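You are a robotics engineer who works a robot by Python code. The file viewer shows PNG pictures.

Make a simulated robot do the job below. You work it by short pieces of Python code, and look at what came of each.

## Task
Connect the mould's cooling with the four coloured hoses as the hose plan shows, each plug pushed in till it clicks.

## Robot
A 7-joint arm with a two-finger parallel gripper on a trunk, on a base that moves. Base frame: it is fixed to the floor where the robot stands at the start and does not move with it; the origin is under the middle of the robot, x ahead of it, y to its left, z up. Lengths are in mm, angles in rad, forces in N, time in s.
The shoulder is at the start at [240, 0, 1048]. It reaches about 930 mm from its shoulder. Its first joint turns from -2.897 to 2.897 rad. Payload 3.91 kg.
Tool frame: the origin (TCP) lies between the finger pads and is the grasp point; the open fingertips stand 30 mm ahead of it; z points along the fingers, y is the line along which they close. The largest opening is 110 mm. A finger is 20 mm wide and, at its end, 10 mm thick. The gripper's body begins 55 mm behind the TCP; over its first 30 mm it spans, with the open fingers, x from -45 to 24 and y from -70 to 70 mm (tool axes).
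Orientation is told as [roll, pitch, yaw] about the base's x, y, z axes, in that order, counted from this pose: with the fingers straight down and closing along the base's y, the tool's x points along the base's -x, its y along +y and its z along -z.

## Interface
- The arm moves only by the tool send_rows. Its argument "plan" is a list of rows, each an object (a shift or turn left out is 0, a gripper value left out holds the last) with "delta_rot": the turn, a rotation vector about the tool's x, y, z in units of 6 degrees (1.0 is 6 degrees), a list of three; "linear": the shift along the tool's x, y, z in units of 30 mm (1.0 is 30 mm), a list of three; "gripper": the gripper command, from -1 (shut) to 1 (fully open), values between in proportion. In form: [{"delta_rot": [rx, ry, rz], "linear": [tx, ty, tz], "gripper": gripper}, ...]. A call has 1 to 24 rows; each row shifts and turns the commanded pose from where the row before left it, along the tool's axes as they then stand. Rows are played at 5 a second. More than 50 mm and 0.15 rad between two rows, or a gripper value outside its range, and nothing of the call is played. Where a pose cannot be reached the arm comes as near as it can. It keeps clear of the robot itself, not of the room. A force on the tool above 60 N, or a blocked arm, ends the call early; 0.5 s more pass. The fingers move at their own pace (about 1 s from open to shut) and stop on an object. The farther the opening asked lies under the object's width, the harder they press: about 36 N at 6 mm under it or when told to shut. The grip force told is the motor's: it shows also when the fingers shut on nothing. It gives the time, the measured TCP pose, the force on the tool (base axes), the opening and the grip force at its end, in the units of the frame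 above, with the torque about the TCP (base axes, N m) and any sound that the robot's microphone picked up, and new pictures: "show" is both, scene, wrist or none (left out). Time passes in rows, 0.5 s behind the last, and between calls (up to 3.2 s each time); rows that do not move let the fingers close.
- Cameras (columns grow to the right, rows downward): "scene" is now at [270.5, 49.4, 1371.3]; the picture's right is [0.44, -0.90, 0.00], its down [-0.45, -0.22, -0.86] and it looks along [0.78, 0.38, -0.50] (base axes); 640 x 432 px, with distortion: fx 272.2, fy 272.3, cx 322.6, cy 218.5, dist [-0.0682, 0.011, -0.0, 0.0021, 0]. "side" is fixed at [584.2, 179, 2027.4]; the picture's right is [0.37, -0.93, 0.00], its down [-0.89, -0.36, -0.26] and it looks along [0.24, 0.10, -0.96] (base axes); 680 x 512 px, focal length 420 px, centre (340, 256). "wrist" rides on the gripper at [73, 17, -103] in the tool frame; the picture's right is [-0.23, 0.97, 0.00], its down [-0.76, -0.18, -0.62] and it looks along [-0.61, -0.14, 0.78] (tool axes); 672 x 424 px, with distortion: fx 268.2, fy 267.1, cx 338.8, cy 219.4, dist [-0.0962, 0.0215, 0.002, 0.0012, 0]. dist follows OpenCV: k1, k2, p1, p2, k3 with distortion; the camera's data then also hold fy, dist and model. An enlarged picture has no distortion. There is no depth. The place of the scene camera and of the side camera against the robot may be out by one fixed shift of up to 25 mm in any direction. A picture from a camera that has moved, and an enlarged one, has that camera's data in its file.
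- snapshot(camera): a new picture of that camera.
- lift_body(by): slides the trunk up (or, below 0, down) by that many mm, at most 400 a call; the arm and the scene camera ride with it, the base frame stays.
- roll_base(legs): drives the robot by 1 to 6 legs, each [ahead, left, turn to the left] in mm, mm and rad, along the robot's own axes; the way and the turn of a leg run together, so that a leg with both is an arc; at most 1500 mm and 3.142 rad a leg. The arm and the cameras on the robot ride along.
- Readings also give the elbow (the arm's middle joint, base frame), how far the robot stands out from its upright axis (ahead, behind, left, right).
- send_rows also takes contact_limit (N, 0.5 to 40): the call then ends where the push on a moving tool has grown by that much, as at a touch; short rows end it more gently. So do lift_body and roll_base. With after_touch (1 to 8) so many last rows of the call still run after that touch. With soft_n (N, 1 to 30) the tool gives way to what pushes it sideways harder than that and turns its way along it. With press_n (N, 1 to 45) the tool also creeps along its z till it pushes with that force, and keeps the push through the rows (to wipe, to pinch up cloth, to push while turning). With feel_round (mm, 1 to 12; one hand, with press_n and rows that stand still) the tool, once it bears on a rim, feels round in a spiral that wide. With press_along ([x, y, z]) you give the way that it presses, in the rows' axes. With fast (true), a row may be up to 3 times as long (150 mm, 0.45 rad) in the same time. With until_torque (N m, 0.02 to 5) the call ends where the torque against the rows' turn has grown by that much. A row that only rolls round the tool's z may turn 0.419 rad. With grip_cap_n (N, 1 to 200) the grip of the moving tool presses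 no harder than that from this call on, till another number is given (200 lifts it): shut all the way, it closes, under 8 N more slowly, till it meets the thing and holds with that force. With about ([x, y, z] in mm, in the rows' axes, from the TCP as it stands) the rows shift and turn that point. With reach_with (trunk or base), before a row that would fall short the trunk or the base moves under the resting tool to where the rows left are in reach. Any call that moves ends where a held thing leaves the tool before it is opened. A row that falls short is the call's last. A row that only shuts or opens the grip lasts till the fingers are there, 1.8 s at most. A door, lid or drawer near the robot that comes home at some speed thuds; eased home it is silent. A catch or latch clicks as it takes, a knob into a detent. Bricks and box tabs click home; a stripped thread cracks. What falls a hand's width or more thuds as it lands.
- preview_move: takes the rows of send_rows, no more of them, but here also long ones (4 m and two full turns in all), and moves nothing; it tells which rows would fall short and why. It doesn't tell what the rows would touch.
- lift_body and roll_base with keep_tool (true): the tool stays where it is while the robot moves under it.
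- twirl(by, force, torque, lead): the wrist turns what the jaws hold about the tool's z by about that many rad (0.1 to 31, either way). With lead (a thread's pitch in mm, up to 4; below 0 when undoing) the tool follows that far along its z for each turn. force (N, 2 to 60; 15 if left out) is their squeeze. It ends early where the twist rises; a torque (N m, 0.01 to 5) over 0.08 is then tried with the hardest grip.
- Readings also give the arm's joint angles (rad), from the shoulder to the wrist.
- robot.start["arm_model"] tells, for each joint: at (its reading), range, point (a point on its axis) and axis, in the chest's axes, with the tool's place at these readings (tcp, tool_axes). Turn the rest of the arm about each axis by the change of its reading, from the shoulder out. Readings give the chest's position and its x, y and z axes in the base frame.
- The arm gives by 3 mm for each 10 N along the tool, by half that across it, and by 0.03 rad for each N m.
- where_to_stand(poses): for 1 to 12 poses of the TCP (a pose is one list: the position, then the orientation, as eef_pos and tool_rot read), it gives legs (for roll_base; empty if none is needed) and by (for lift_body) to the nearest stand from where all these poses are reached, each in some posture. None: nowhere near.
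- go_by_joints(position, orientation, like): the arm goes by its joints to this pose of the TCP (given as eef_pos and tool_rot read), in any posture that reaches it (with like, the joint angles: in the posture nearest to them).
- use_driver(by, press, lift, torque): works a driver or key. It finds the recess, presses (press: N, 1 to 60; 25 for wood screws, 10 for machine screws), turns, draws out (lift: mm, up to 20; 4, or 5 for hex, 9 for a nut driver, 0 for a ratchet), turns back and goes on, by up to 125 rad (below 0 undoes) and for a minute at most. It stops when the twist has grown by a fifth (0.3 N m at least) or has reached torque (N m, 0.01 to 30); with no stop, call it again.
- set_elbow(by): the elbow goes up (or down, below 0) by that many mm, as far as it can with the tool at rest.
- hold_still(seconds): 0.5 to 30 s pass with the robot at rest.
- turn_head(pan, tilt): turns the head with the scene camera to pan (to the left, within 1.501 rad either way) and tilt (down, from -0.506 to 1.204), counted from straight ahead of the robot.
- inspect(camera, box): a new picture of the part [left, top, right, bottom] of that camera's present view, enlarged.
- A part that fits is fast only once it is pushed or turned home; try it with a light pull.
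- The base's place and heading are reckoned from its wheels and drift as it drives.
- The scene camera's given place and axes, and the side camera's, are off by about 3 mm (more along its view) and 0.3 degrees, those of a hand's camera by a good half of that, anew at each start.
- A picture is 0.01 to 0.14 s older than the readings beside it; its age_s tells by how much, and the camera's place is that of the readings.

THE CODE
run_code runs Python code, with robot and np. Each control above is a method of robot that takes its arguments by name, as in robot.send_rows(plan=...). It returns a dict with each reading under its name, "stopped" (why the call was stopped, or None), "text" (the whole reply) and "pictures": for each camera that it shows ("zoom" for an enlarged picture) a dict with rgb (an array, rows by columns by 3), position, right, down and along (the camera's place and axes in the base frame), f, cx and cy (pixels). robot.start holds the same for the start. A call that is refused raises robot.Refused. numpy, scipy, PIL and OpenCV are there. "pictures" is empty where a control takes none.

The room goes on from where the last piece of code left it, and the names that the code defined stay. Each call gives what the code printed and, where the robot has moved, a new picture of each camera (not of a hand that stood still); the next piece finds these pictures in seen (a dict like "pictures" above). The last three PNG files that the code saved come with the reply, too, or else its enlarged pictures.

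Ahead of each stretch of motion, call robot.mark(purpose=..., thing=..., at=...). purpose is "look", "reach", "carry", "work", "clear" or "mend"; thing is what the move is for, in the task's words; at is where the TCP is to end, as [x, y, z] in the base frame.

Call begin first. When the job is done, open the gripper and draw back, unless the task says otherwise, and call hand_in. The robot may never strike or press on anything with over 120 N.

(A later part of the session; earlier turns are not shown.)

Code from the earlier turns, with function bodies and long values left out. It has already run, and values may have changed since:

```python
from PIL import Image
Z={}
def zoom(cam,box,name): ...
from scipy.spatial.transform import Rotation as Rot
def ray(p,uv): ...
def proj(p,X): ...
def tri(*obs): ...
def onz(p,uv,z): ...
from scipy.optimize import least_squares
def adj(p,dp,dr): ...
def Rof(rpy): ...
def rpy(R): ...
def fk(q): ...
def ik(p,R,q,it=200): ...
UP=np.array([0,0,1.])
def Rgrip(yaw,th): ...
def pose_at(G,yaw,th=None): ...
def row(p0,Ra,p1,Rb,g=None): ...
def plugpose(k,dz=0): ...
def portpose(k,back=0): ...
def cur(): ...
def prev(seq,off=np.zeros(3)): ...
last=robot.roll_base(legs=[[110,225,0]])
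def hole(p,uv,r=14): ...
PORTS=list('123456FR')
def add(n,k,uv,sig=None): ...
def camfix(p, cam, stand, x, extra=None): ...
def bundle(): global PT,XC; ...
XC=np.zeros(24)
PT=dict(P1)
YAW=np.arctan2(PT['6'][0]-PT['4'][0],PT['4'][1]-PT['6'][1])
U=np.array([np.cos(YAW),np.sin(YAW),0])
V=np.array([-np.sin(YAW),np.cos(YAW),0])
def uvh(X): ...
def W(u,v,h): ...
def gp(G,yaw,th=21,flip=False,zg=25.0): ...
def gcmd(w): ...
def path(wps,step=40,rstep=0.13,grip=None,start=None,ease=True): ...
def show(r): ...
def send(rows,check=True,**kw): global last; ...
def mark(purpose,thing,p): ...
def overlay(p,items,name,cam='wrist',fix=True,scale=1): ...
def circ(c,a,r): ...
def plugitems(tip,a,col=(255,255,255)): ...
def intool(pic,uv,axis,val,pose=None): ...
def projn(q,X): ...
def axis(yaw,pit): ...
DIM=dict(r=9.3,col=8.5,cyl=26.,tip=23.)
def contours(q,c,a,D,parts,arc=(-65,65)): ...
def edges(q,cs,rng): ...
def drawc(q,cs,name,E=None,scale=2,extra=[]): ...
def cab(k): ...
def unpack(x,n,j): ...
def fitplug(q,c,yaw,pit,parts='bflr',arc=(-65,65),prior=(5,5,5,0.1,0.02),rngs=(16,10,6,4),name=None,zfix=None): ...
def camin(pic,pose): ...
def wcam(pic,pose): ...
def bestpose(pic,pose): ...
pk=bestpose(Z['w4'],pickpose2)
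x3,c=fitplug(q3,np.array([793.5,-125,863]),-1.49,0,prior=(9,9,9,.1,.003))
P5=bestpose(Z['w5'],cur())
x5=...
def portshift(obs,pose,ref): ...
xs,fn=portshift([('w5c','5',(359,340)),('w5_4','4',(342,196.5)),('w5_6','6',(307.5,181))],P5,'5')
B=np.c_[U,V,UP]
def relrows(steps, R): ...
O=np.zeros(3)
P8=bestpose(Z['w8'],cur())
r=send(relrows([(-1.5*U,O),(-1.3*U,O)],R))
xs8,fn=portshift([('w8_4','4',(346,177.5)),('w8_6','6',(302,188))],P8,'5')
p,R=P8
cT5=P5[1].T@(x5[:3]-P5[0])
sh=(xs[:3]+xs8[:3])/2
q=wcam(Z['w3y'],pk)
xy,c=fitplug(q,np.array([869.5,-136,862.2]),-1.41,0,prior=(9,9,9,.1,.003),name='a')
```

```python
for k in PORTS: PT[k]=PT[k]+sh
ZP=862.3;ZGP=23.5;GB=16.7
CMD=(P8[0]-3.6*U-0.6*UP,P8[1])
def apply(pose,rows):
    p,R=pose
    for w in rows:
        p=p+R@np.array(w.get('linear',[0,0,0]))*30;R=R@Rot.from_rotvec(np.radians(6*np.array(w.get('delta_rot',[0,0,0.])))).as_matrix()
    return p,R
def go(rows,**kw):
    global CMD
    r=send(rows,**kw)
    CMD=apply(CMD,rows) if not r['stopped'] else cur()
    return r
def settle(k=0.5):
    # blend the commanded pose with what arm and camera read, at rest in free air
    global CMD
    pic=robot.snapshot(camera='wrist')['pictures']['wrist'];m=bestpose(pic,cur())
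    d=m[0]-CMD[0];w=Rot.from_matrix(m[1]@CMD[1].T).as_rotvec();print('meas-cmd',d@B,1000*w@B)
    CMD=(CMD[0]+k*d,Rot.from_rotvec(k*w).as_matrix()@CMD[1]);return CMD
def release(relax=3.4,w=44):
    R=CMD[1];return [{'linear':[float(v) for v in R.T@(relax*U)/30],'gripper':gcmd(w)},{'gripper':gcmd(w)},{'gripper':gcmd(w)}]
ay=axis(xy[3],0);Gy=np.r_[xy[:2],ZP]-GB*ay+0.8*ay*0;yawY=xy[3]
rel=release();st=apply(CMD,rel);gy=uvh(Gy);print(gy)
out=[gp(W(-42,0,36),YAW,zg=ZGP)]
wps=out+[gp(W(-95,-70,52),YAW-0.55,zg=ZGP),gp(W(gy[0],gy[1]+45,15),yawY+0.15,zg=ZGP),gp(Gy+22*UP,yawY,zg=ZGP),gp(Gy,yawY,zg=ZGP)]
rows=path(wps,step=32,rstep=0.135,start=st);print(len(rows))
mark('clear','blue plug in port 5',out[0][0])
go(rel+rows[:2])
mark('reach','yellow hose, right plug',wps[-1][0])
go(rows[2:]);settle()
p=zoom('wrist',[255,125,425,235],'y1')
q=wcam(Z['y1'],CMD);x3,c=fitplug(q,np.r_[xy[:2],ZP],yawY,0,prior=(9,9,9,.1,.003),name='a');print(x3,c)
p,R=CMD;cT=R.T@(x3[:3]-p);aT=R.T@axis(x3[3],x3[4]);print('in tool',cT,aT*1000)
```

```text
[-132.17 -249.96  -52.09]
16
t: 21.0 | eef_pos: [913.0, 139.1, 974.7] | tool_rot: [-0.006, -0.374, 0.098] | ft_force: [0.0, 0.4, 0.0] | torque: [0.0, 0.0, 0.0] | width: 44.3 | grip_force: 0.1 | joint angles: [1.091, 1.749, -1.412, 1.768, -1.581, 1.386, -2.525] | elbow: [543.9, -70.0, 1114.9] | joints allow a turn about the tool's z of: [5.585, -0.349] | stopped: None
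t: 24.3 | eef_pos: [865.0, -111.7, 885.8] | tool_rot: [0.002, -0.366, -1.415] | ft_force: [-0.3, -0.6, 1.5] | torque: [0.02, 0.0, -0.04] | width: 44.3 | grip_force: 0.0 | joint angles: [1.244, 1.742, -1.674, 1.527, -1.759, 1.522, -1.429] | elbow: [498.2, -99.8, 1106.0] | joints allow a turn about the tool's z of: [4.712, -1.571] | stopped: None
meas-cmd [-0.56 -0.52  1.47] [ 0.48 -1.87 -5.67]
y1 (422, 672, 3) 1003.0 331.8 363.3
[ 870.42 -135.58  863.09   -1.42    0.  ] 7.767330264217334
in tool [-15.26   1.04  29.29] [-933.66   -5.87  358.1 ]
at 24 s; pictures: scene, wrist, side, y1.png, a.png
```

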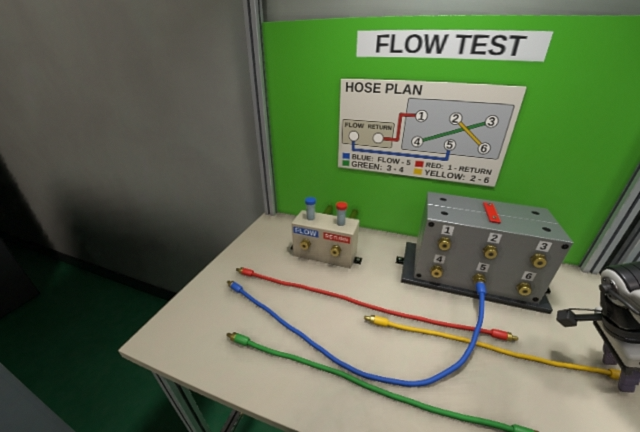

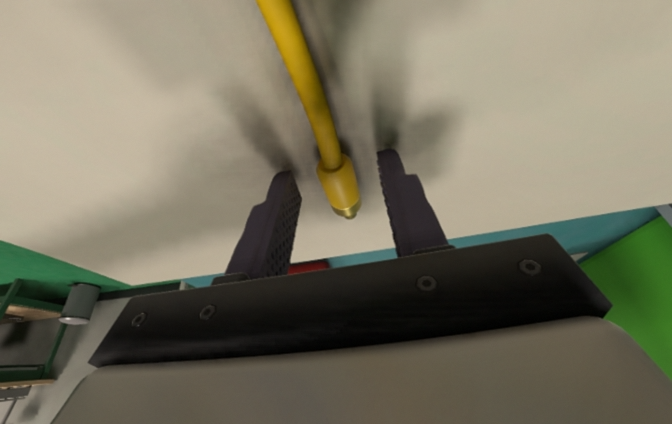

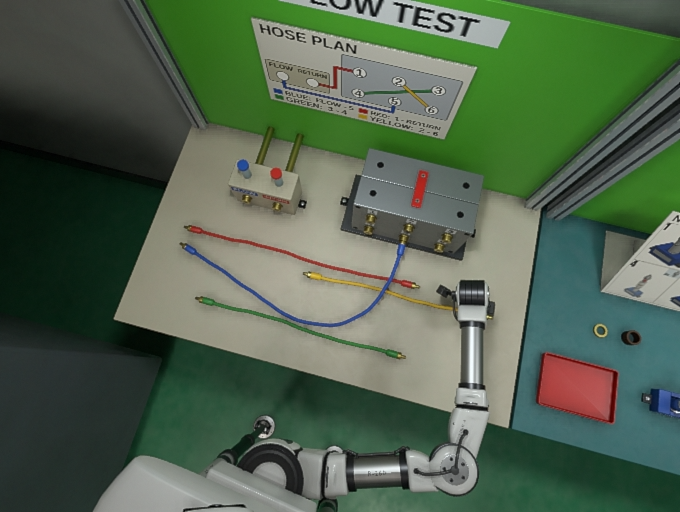

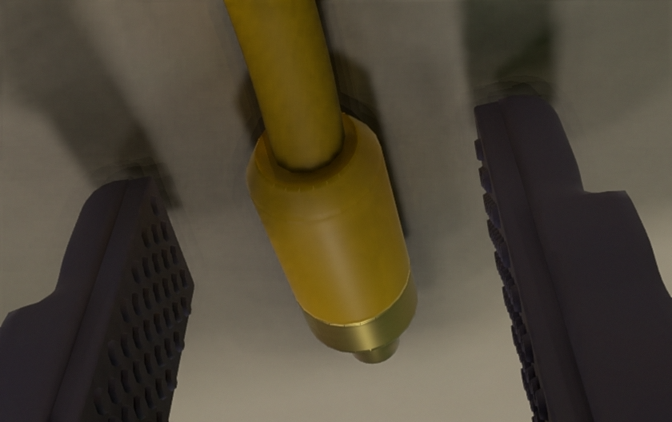

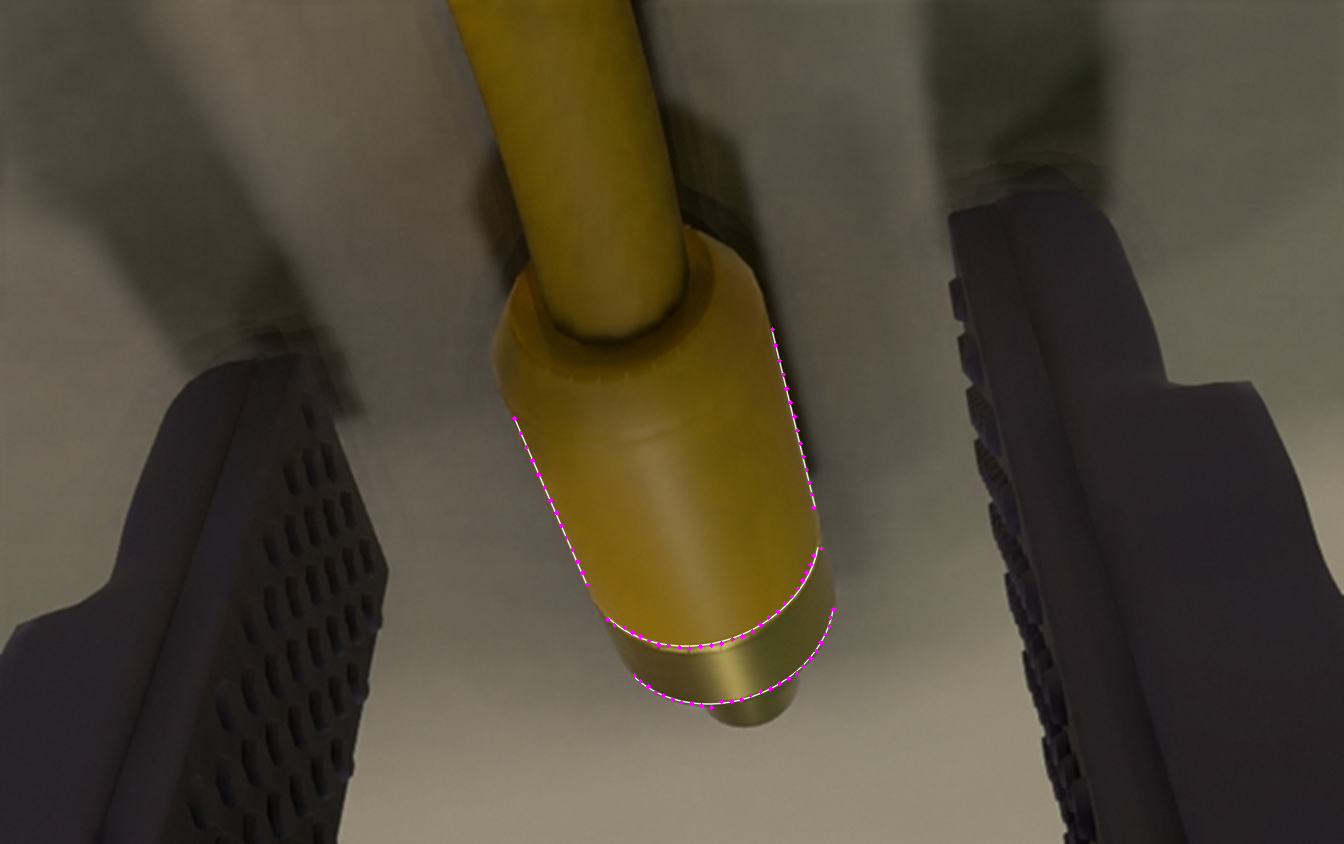

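```python
def standoff(k,cT,back=46.,th=21,flip=False):
    R=gp(O,YAW,th,flip)[1];return PT[k]-back*U-R@cT,R
r=go([{'gripper':-1}],check=False)
assert 15<r['width']<20
cTy=np.array([cT[0],0.45,cT[2]]);g=uvh(CMD[0]+ZGP*CMD[1][:,2])
end=standoff('6',cTy)
wps=[gp(W(g[0]+1,g[1]+3,-25),yawY+0.08,zg=ZGP),gp(W(-118,-200,2),YAW-0.85,zg=ZGP),gp(W(-88,-130,4),YAW-0.25,zg=ZGP),end]
rows=path(wps,step=28,rstep=0.125,start=CMD);print(len(rows))
mark('carry','yellow hose plug to port 6',end[0]+37*U)
go(rows);settle()
p=zoom('wrist',[292,175,404,245],'y2c');p=zoom('wrist',[432,155,544,225],'y2_5')
```

```text
t: 25.0 | eef_pos: [864.7, -111.9, 885.7] | tool_rot: [0.003, -0.367, -1.416] | ft_force: [1.0, 0.5, 0.8] | mean force: [0.21, 0.11, 0.26] | torque: [-0.02, 0.0, 0.01] | width: 17.5 | grip_force: 36.1 | joint angles: [1.244, 1.742, -1.674, 1.529, -1.759, 1.522, -1.429] | elbow: [498.8, -100.9, 1107.2] | joints allow a turn about the tool's z of: [4.712, -1.571] | stopped: None
15
t: 28.5 | eef_pos: [908.8, 38.0, 936.0] | tool_rot: [-0.004, -0.368, 0.123] | ft_force: [1.0, -0.9, -0.3] | torque: [-0.05, -0.02, 0.0] | width: 17.6 | grip_force: 35.6 | joint angles: [1.243, 1.698, -1.477, 1.696, -1.56, 1.302, -2.784] | elbow: [499.1, -102.8, 1095.1] | joints allow a turn about the tool's z of: [5.76, -0.175] | stopped: None
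meas-cmd [-0.81  0.85 -0.06] [-2.18 -1.53 -4.96]
y2c (422, 672, 3) 1595.8 280.5 268.1
y2_5 (422, 672, 3) 1461.9 -513.3 383.9
at 28 s; pictures: scene, wrist, side, y2c.png, y2_5.png
```

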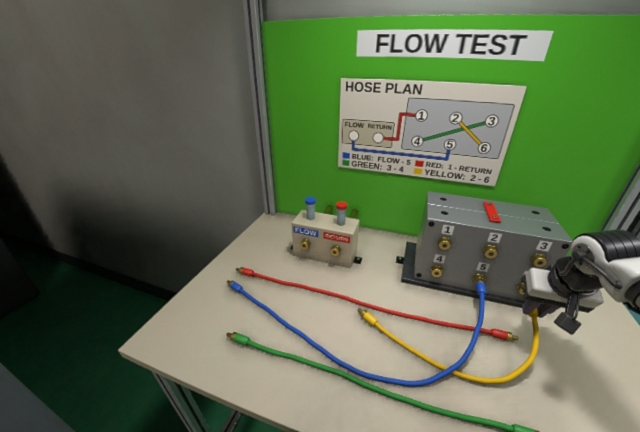

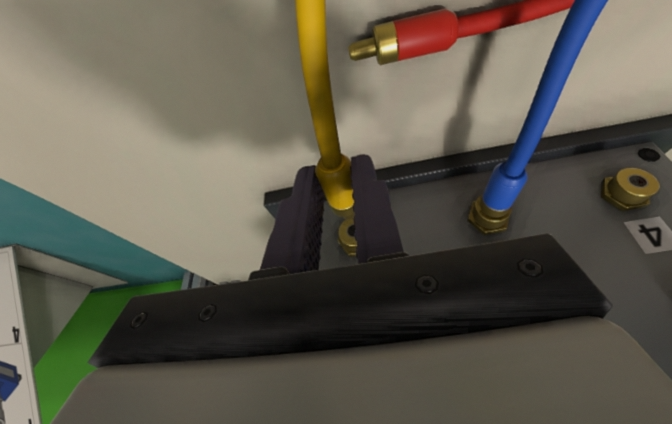

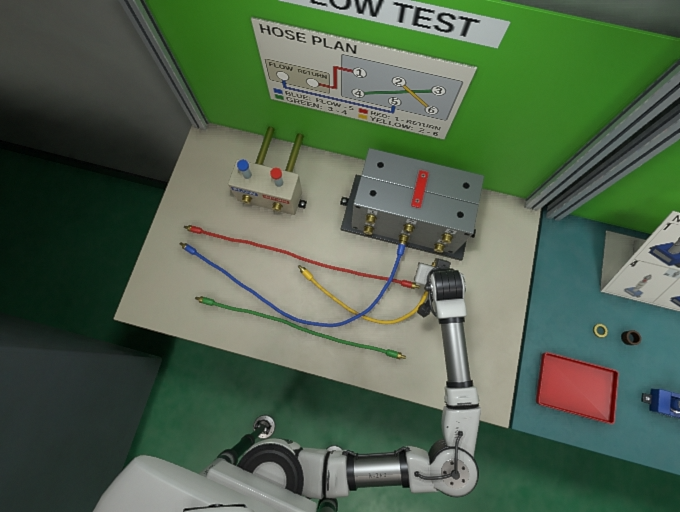

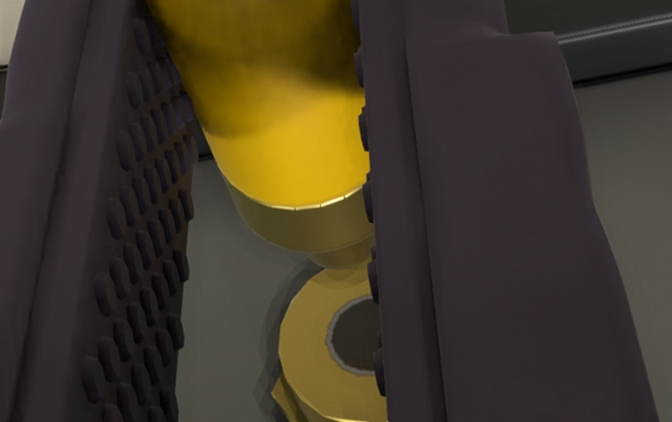

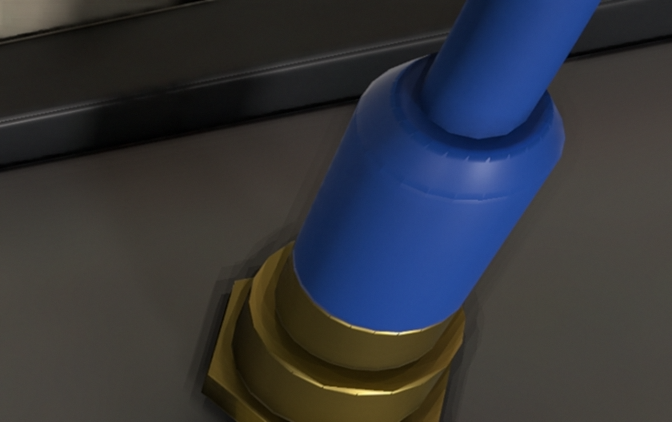

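```python
def fitport(q,c,radii,keep=lambda uv:np.ones(len(uv),bool),sig=(1.0,4,4),rngs=(14,8,5),name=None,free_r=False):
    t=np.linspace(0,2*np.pi,48,endpoint=False)[:,None]
    f=lambda x:[c+B@x[:3]+(r+x[3+i])*(np.cos(t)*V+np.sin(t)*UP) for i,r in enumerate(radii)]
    x=np.zeros(3+len(radii));sg=np.r_[sig,[2 if free_r else 0.03]*len(radii)]
    for rng in rngs:
        E,N,Wt=edges(q,f(x),rng);Wt=Wt*keep(projn(q,np.vstack(f(x))))
        s=least_squares(lambda x:np.r_[x/sg,Wt*((projn(q,np.vstack(f(x)))-E)*N).sum(1)/1.5],x,loss='soft_l1',x_scale='jac');x=s.x
    im=drawc(q,f(x),name,E[Wt>0],scale=1 if name is None else 2)
    return c+B@x[:3],np.array(radii)+x[3:],im
c4,rr,im0=fitport(wcam(Z['w5_4'],P5),PT['4'],[5.8,12.3],sig=(0.3,2,2),free_r=True);print(uvh(c4),rr)
c6,rr2,im1=fitport(wcam(Z['w8_6'],P8),PT['6'],[5.8,12.3],sig=(0.3,2,2),free_r=True);print(uvh(c6),rr2)
RP=(rr+rr2)/2
q=wcam(Z['y2c'],CMD)
c6,_,im2=fitport(q,PT['6'],RP,keep=lambda uv:(uv[:,0]<366)&(uv[:,1]>280)&(uv[:,1]<412),sig=(0.7,3,3));print('port',uvh(c6))
p,R=CMD;aw=R@np.array([aT[0],0.005,aT[2]])
xg,c=fitplug(q,p+R@cTy,np.arctan2(aw[1],aw[0]),np.arcsin(aw[2]),parts='bf',arc=(-25,60),prior=(0.7,0.7,0.7,.005,.01),rngs=(10,6,4));print('in tool',R.T@(xg[:3]-p),c)
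im3=drawc(q,contours(q,xg[:3],axis(*xg[3:]),DIM,'bflr'),None,scale=1)
Image.fromarray(np.vstack([np.hstack([im0,im1]),np.hstack([im2,im3])])).save('a.png')
print('plug rel port',(xg[:3]-c6)@B,axis(*xg[3:])@B*1000)
```

```text
[-0.07 99.73 -0.4 ] [ 5.4 12. ]
[  0.12 -99.84   0.8 ] [ 5.62 11.88]
port [   0.44 -100.53   -0.27]
in tool [-15.35   0.62  29.2 ] 11.04293138494346
plug rel port [-46.67   1.12   0.36] [1000.      2.21    2.02]
at 28 s; pictures: a.png
```

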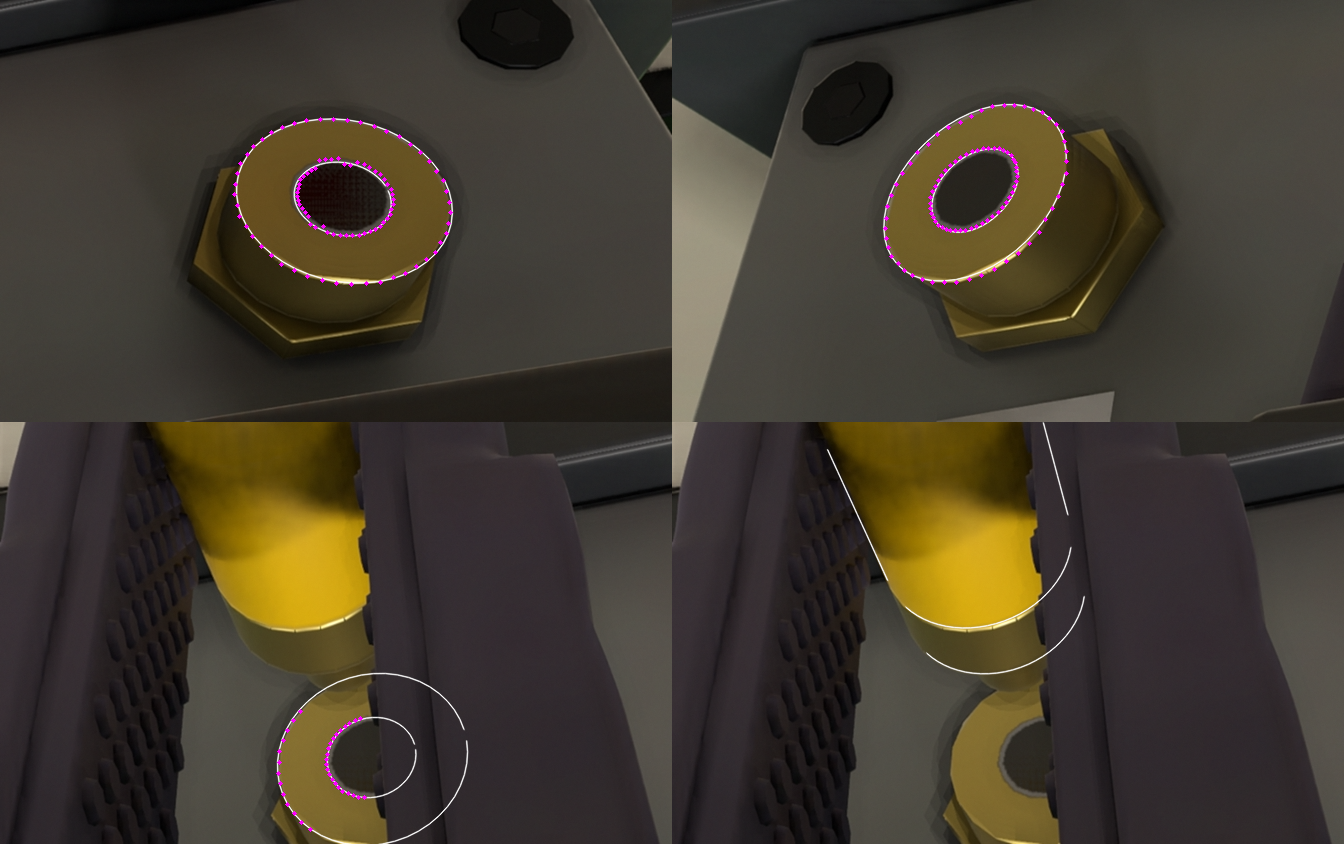

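```python
SEAT=np.array([-8.9,-0.2,-0.3])
def insert(rel,what,rot=O,over=5.5):
    global CMD
    d=SEAT-rel;corr=d[1]*V+d[2]*UP;L=d[0]+over;p0,R=CMD
    fast=L-24;n=int(np.ceil(fast/5))
    steps=[(fast/n*U+(corr/2 if i<2 else O),(np.array(rot)/2 if i<2 else O)) for i in range(n)]+[(3*U,O)]*4+[(2*U,O)]*6
    mark('work','push '+what+' till it clicks',p0+d[0]*U+corr)
    r=go(relrows(steps,R),contact_limit=35)
    F=np.array(r['ft_force'])@B;print('moved',(cur()[0]-p0)@B,'wanted',d,'F',F)
    return r,F
def pull(F,what):
    back=(-F[0]+8)/2.45
    mark('work','check '+what+' with a light pull',cur()[0]-1*U);p0=cur()[0]
    r=go(relrows([(-back/3*U,O)]*3,CMD[1]));F=np.array(r['ft_force'])@B;print('pull moved',(cur()[0]-p0)@B,'F',F);return F
r,F=insert((xg[:3]-c6)@B,'yellow plug into port 6')
if 'snap' in r['text'] and not r['stopped']: F=pull(F,'yellow plug in port 6')
p=zoom('wrist',[275,150,405,270],'y3')
```

```text
t: 31.5 | eef_pos: [945.3, 40.9, 937.1] | tool_rot: [0.0, -0.35, 0.124] | ft_force: [-19.8, -1.2, -0.5] | torque: [-0.01, 0.41, 0.1] | width: 17.5 | grip_force: 35.6 | joint angles: [1.126, 1.7, -1.494, 1.536, -1.55, 1.319, -2.833] | elbow: [534.5, -82.2, 1093.4] | joints allow a turn about the tool's z of: [5.76, -0.175] | heard: snap | stopped: None
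moved [36.84 -1.01  0.88] wanted [37.77 -1.32 -0.66] F [-19.79   1.32  -0.5 ]
t: 32.4 | eef_pos: [944.3, 42.2, 936.1] | tool_rot: [-0.003, -0.378, 0.122] | ft_force: [9.6, -0.2, -1.1] | torque: [-0.02, -0.17, -0.09] | width: 17.5 | grip_force: 36.4 | joint angles: [1.15, 1.696, -1.491, 1.573, -1.569, 1.293, -2.813] | elbow: [528.0, -86.9, 1093.2] | joints allow a turn about the tool's z of: [5.76, -0.175] | stopped: None
pull moved [-0.83  1.42 -1.  ] F [ 9.5  -1.42 -1.1 ]
y3 (422, 672, 3) 928.9 332.0 244.8
at 32 s; pictures: scene, wrist, side, y3.png
```

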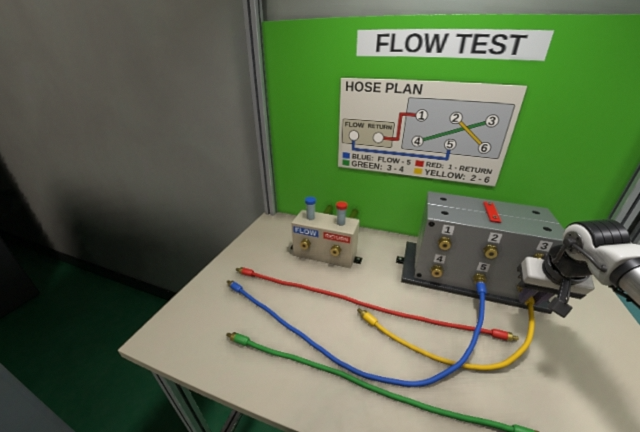

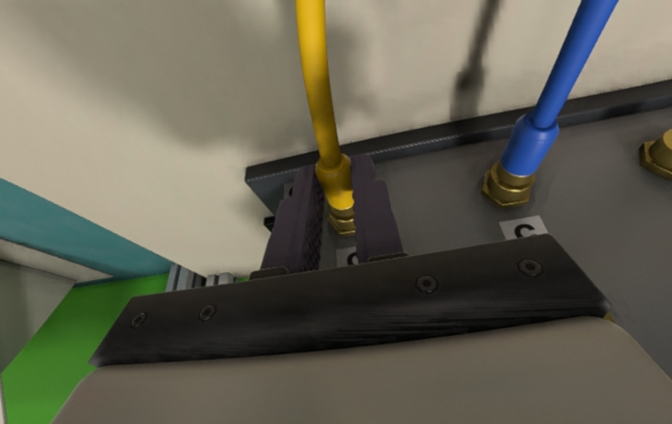

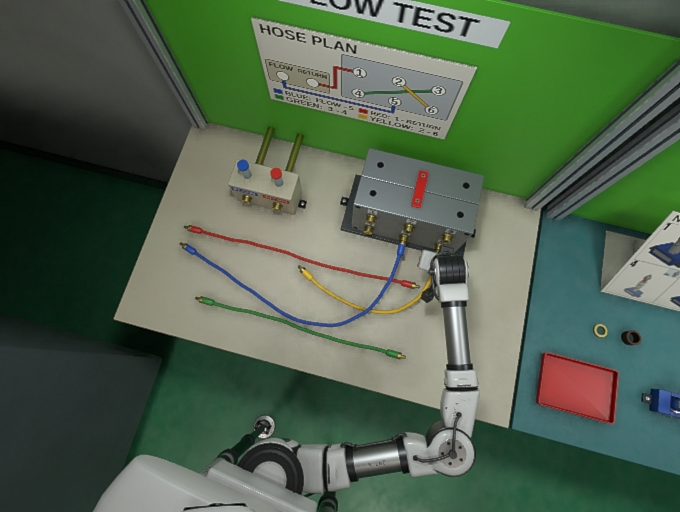

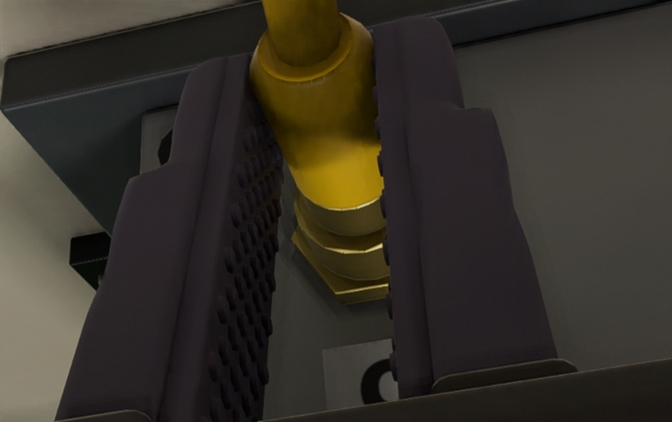

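```python
def ext(pic,cam): 
    q=camfix(pic,cam,1,XC);q['position']=q['position']+np.array([-0.6,-0.8,-1.8]);return q
a1=zoom('side',[262,235,362,310],'sdy');a2=zoom('scene',[325,285,425,353],'scy')
```

```text
sdy (512, 680, 3) 2857.6 530.4 143.8
scy (435, 640, 3) 1667.4 -7.8 -409.1
at 32 s; pictures: sdy.png, scy.png
```

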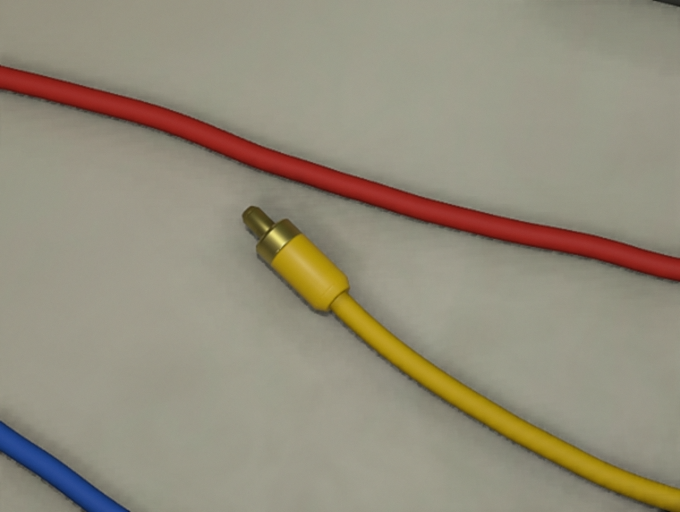

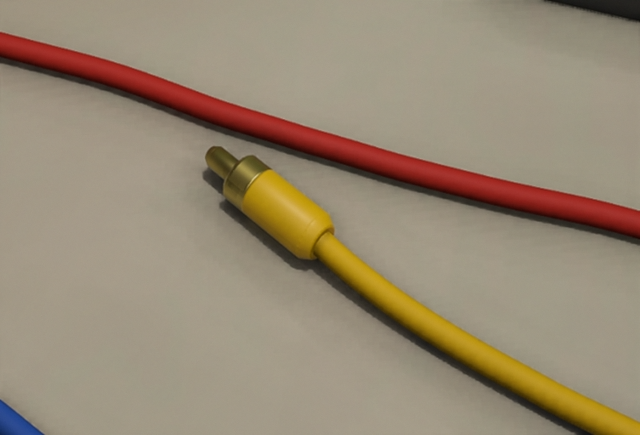

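```python
def locate(q,tip,back,name=None):
    T=onz(q,tip,ZP);K=onz(q,back,ZP);a=T-K;L=np.linalg.norm(a);a/=L;c=(T+K)/2+4.0*a
    x,cost=fitplug(q,c,np.arctan2(a[1],a[0]),0,parts='blr',arc=(-55,55),prior=(3,3,0.01,.1,.001),rngs=(6,4,3),name=name)
    print('len',round(L,1),'by ends',c,round(np.arctan2(a[1],a[0]),3),'fit',x[:3],round(x[3],3),round(cost,1),'uv',uvh(x[:3]));return x
xa=locate(ext(a1,'side'),(247,210),(338,301),'a');xb_=locate(ext(a2,'scene'),(210,153),(322,243))
xp=(xa+xb_)/2;yawP=xp[3];G=np.r_[xp[:2],ZP]-GB*axis(yawP,0)
def prevw(wps,start=None):
    p,R=start or CMD;rows=[]
    for P,Rr in wps: rows.append(row(p,R,P,Rr));p,R=P,Rr
    return robot.preview_move(plan=rows)['text']
for flip in (False,True):
    cTx=np.array([15.35 if flip else -15.35,0,29.4])
    print(flip,prevw([gp(W(-42,-100,40),YAW,zg=ZGP),gp(G+60*UP,yawP,flip=flip,zg=ZGP),gp(G,yawP,flip=flip,zg=ZGP),gp(G+60*UP,yawP,flip=flip,zg=ZGP),standoff('2',cTx,flip=flip),standoff('2',cTx,5,flip=flip)]))
q=np.array(last['joint angles']);ch=np.array(last['chest position'])
p,R=gp(G,yawP,zg=ZGP);print(ik(p-ch,R,q)[:2])
```

```text
len 54.7 by ends [796.23 372.84 862.3 ] 1.172 fit [796.09 372.32 862.3 ] 1.183 5.5 uv [-140.11  246.74  -52.09]
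len 54.0 by ends [796.64 372.77 862.3 ] 1.182 fit [796.39 371.93 862.3 ] 1.182 2.9 uv [-139.86  246.32  -52.09]
False would fall short: row 2, 3, 4, 5 (row 2: joint 7 at its end (1 is at the shoulder); short by 82.0 mm and 0.279 rad; another posture of the arm reaches the last pose; with reach_with the robot looks for a place from which the rows are in reach)
True every row is in reach
(array([ 0.92,  1.52, -1.46,  2.12, -1.56,  1.33, -3.  ]), np.float64(0.05311146381119745))
at 32 s; pictures: scene, wrist, side, a.png
```

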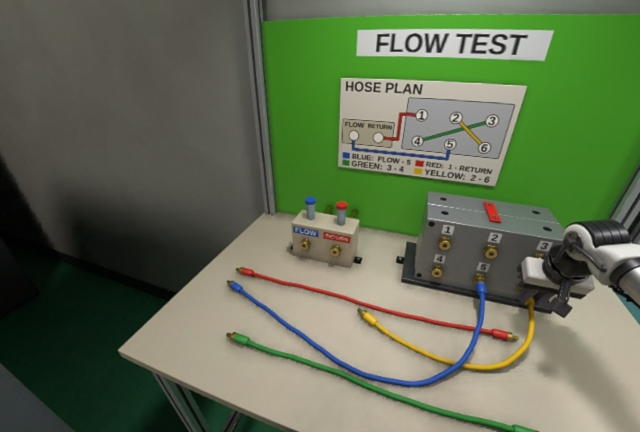

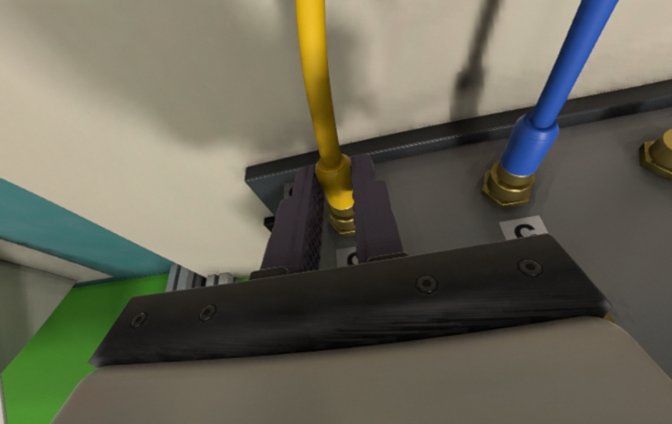

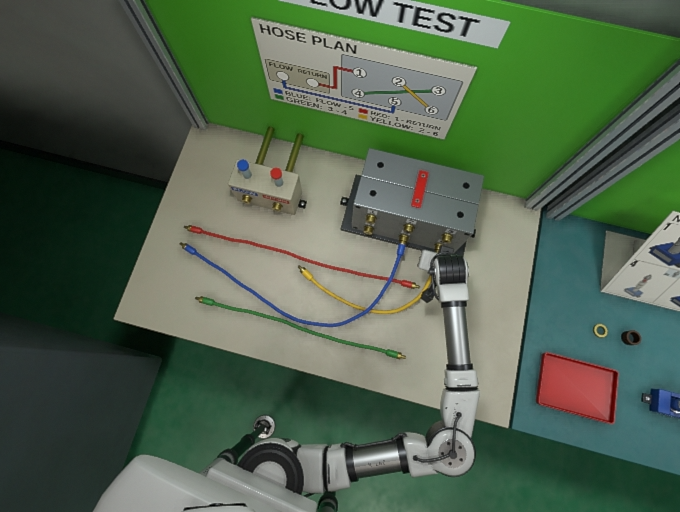

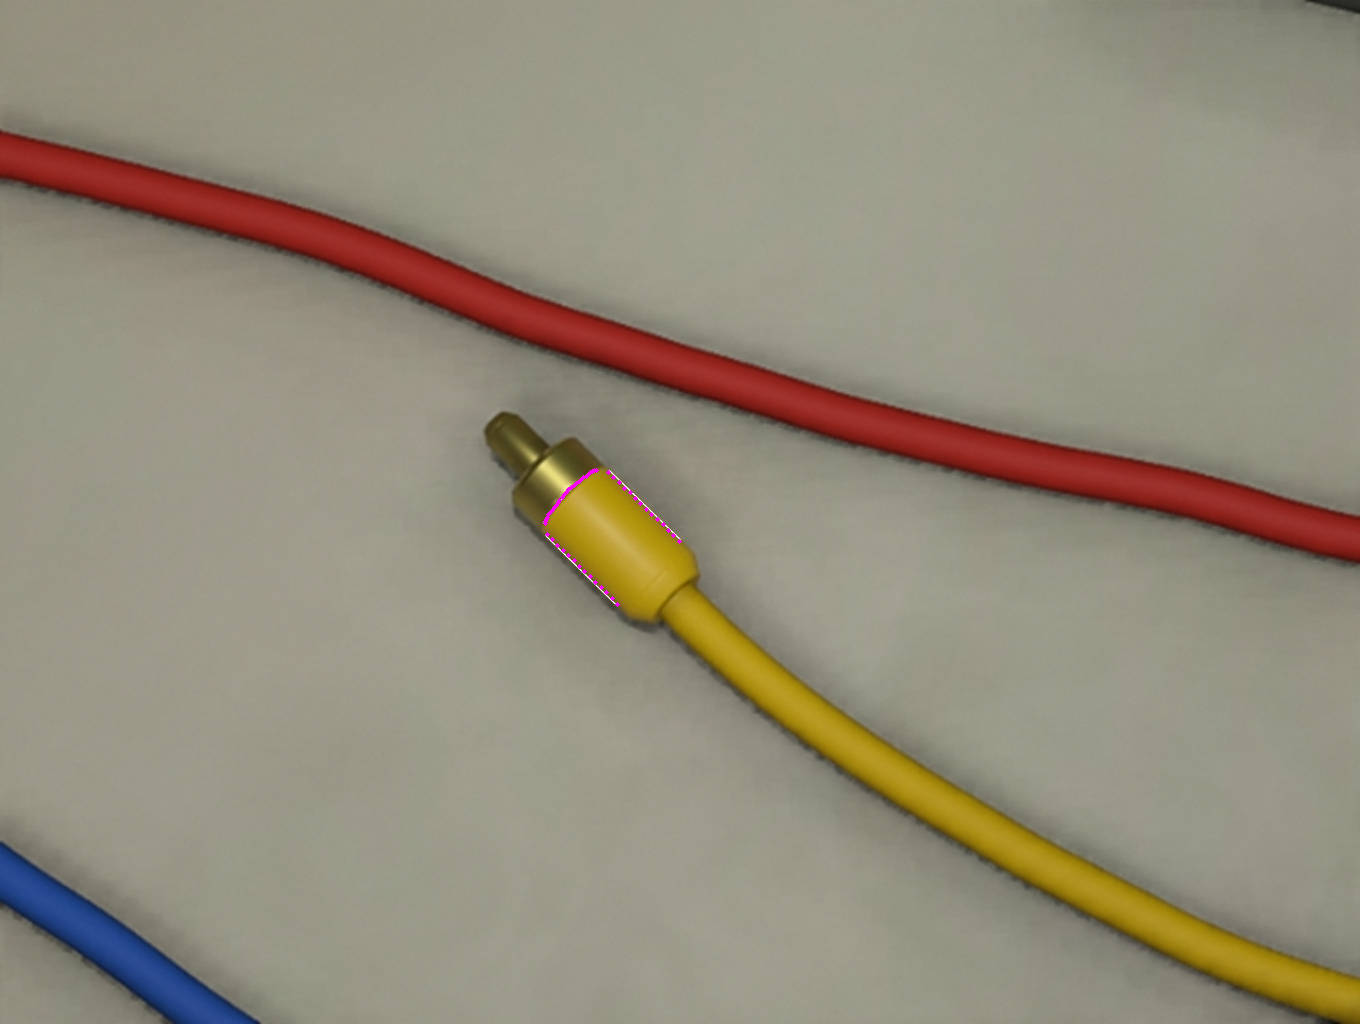

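```python
rel=release(3.8);st=apply(CMD,rel);g=uvh(G)
def blend(Ra,Rb,s): return Ra@Rot.from_rotvec(s*Rot.from_matrix(Ra.T@Rb).as_rotvec()).as_matrix()
def atG(Gp,R,zg=ZGP): return Gp-zg*R[:,2],R
R1=gp(O,YAW)[1];R2=gp(O,yawP,flip=True)[1]
wps=[atG(W(-44,-100,36),R1),atG(W(-100,-30,58),blend(R1,R2,0.25)),atG(W(g[0]+4,g[1]-55,25),blend(R1,R2,0.88)),atG(G+30*UP,R2),atG(G+6*UP,R2)]
rows=path(wps,step=36,rstep=0.14,start=st);print(len(rows))
mark('clear','yellow plug in port 6',wps[0][0])
go(rel+rows[:1])
mark('reach','yellow hose, free plug',atG(G,R2)[0])
go(rows[1:])
r=go(relrows([(-2*UP,O)]*3,CMD[1]),contact_limit=4);settle()
p=zoom('wrist',[255,125,425,235],'y4')
```

```text
19
t: 33.5 | eef_pos: [937.5, 41.0, 951.9] | tool_rot: [-0.009, -0.371, 0.131] | ft_force: [-0.5, 0.6, 0.1] | torque: [-0.01, 0.01, 0.01] | width: 44.2 | grip_force: 0.0 | joint angles: [1.159, 1.719, -1.47, 1.578, -1.543, 1.321, -2.824] | elbow: [524.8, -87.0, 1101.7] | joints allow a turn about the tool's z of: [5.76, -0.175] | stopped: None
t: 37.7 | eef_pos: [786.6, 348.3, 888.3] | tool_rot: [0.006, 0.367, -1.954] | ft_force: [-0.4, -0.9, 0.2] | torque: [-0.01, 0.01, 0.01] | width: 44.2 | grip_force: 0.1 | joint angles: [0.923, 1.881, -1.653, 2.121, -1.339, 0.976, -0.026] | elbow: [587.9, -29.1, 1151.5] | joints allow a turn about the tool's z of: [3.142, -2.967] | stopped: None
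t: 38.8 | eef_pos: [786.7, 349.3, 885.2] | tool_rot: [0.006, 0.367, -1.952] | ft_force: [1.0, 0.2, 0.0] | torque: [0.02, -0.02, 0.0] | width: 44.2 | grip_force: 0.1 | joint angles: [0.922, 1.876, -1.663, 2.121, -1.351, 0.97, -0.024] | elbow: [586.8, -28.1, 1153.4] | joints allow a turn about the tool's z of: [3.142, -2.967] | stopped: None
meas-cmd [0.26 0.39 0.62] [-2.47 -5.84  3.48]
y4 (422, 672, 3) 1003.0 331.8 363.3
at 39 s; pictures: scene, wrist, side, y4.png
```

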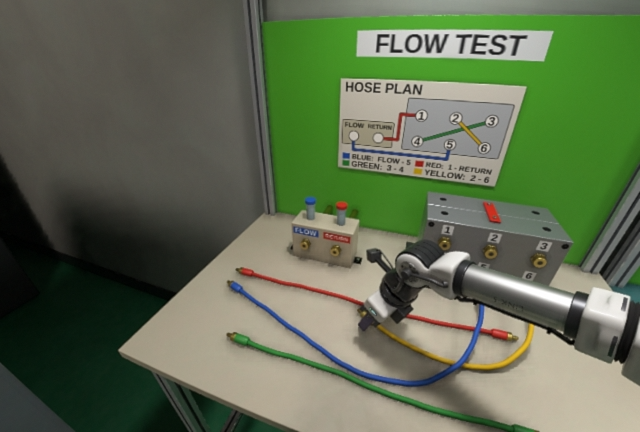

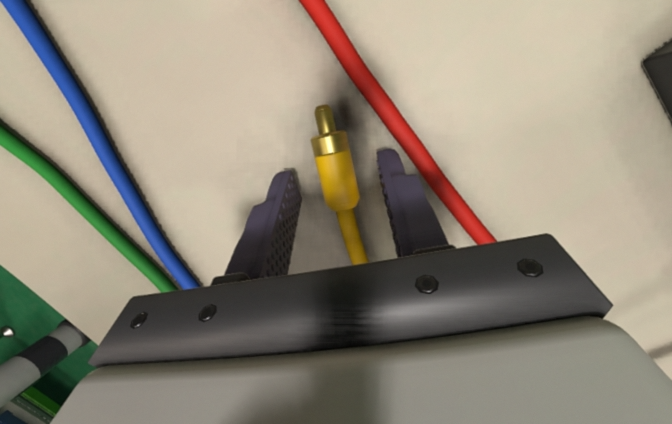

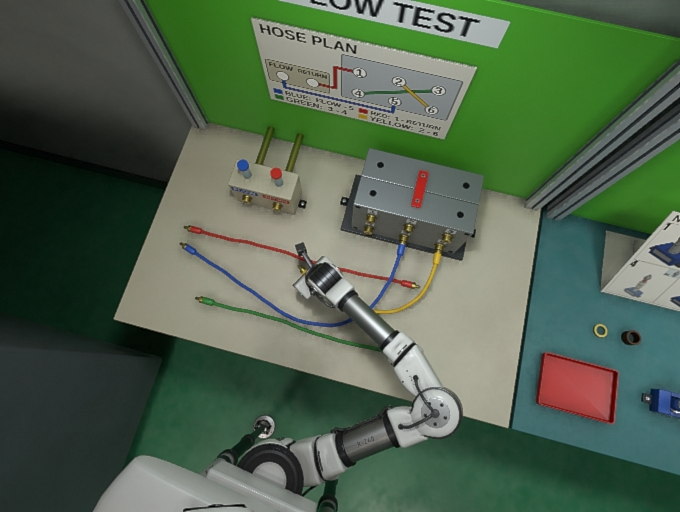

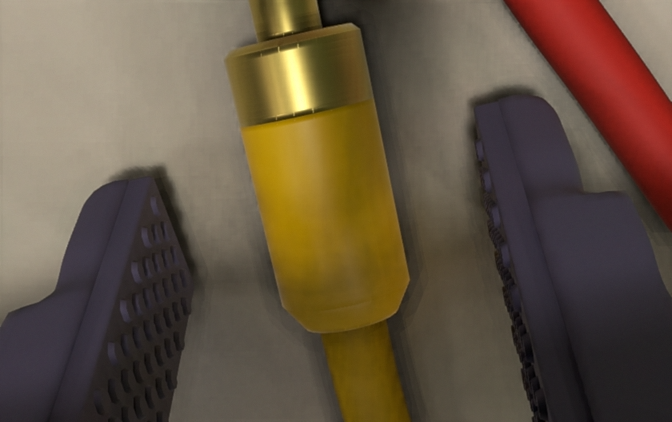

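```python
FB=[235,90,425,225]
p=zoom('wrist',FB,'y4')
q=wcam(Z['y4'],CMD);x3,c=fitplug(q,xp[:3],yawP,0,parts='blr',prior=(9,9,9,.1,.003),rngs=(25,16,10,6,4),name='a');print(x3,c,xp)
p,R=CMD;cT=R.T@(x3[:3]-p);aT=R.T@axis(x3[3],x3[4]);print('in tool',cT,aT*1000);PKY=CMD
r=go([{'gripper':-1}],check=False)
p=zoom('wrist',FB,'y5')
```

```text
y4 (422, 672, 3) 802.7 364.6 405.6
[796.3  369.17 863.05   1.18  -0.  ] 5.7578537605069116 [796.24 372.13 862.3    1.18  -0.  ]
in tool [12.98  1.13 28.02] [933.22   0.58 359.3 ]
t: 39.8 | eef_pos: [786.6, 349.3, 885.3] | tool_rot: [0.006, 0.367, -1.952] | ft_force: [-0.6, 0.4, 0.4] | mean force: [-0.4, 0.17, 0.06] | torque: [-0.02, -0.02, 0.0] | width: 17.5 | grip_force: 36.2 | joint angles: [0.922, 1.876, -1.663, 2.121, -1.351, 0.97, -0.024] | elbow: [586.8, -28.1, 1153.4] | joints allow a turn about the tool's z of: [3.142, -2.967] | stopped: None
y5 (422, 672, 3) 802.7 364.6 405.6
at 40 s; pictures: scene, wrist, side, y4.png, a.png, y5.png
```

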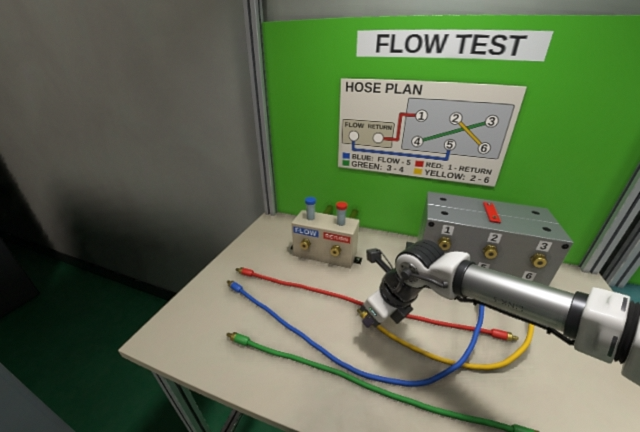

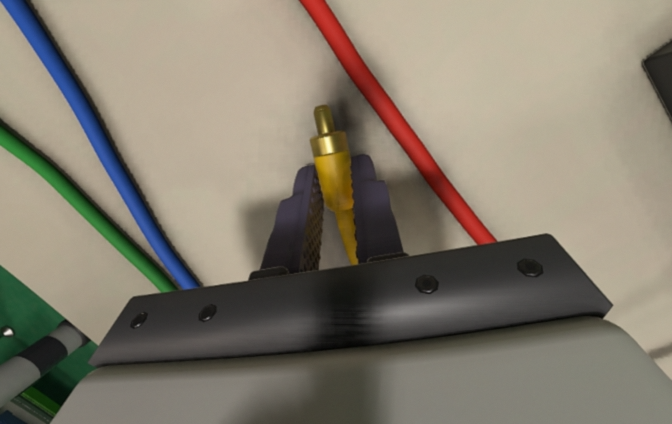

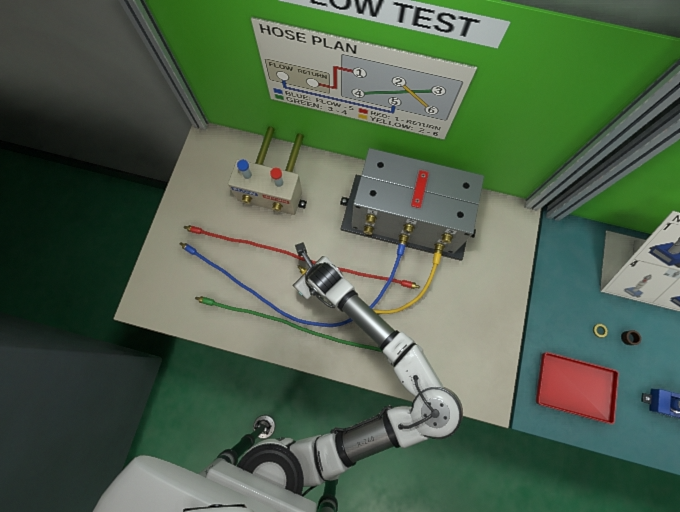

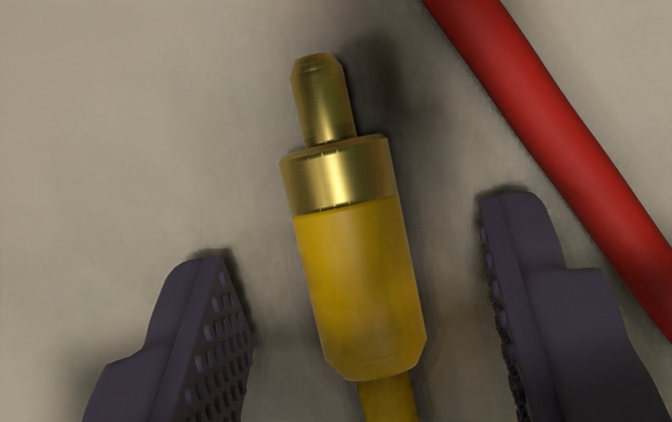

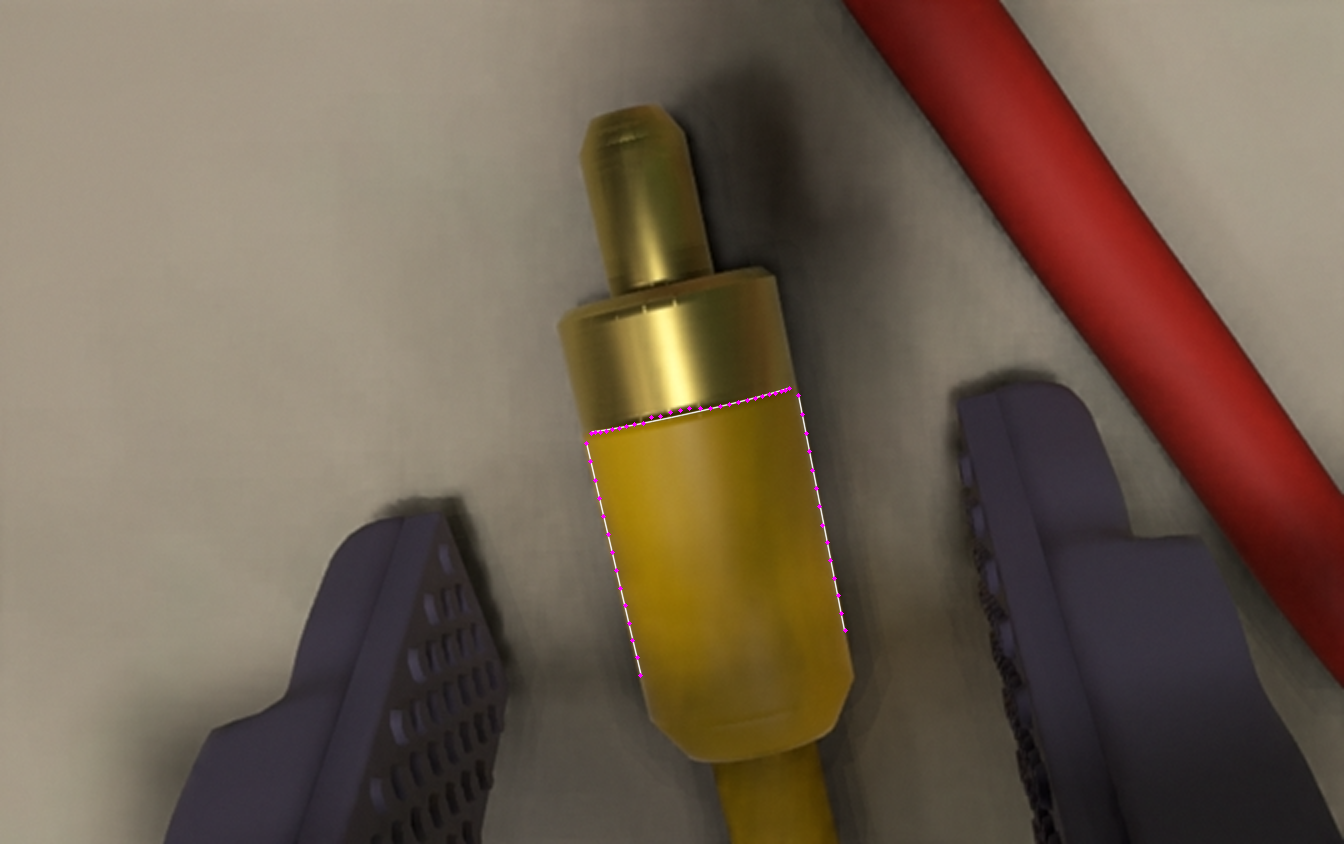

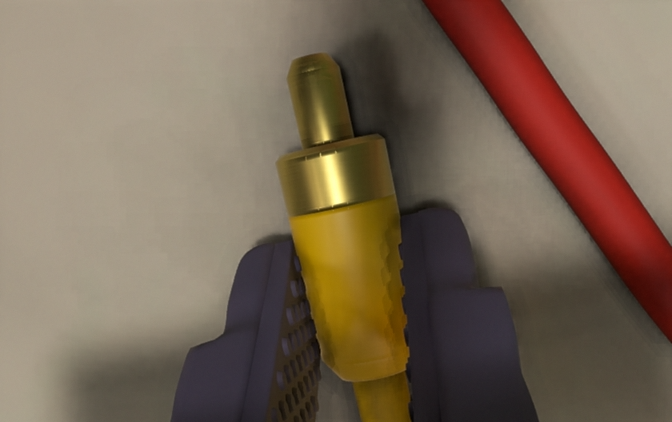

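```python
cTy=np.array([cT[0],0.6,cT[2]]);g=uvh(CMD[0]+ZGP*CMD[1][:,2]);print(uvh(PT['2']))
end=standoff('2',cTy,40,flip=True);end=(end[0]+0.3*UP,end[1]);R1,R2=CMD[1],end[1]
wps=[atG(W(g[0],g[1]-4,-25),blend(R1,R2,0.05)),atG(W(-130,135,45),blend(R1,R2,0.5)),atG(W(-88,35,83),blend(R1,R2,0.9)),end]
rows=path(wps,step=28,rstep=0.12,start=CMD);print(len(rows))
mark('carry','yellow hose plug to port 2',end[0]+31*U)
go(rows);settle()
p=zoom('wrist',[215,20,425,190],'y6');p=zoom('scene',[440,215,540,283],'y6s')
```

```text
[-0.1 -0.2 84.9]
13
t: 42.8 | eef_pos: [904.0, 138.1, 1021.3] | tool_rot: [0.006, 0.368, -3.011] | ft_force: [-0.1, 1.3, -0.3] | torque: [0.03, -0.02, -0.01] | width: 17.5 | grip_force: 36.4 | joint angles: [1.119, 1.895, -1.417, 1.74, -1.415, 1.347, 0.548] | elbow: [529.5, -62.8, 1166.8] | joints allow a turn about the tool's z of: [2.443, -3.491] | stopped: None
meas-cmd [0.11 0.4  0.09] [-5.62  0.31  0.55]
y6 (422, 672, 3) 605.6 383.7 489.2
y6s (435, 640, 3) 1614.7 -703.4 28.7
at 43 s; pictures: scene, wrist, side, y6.png, y6s.png
```

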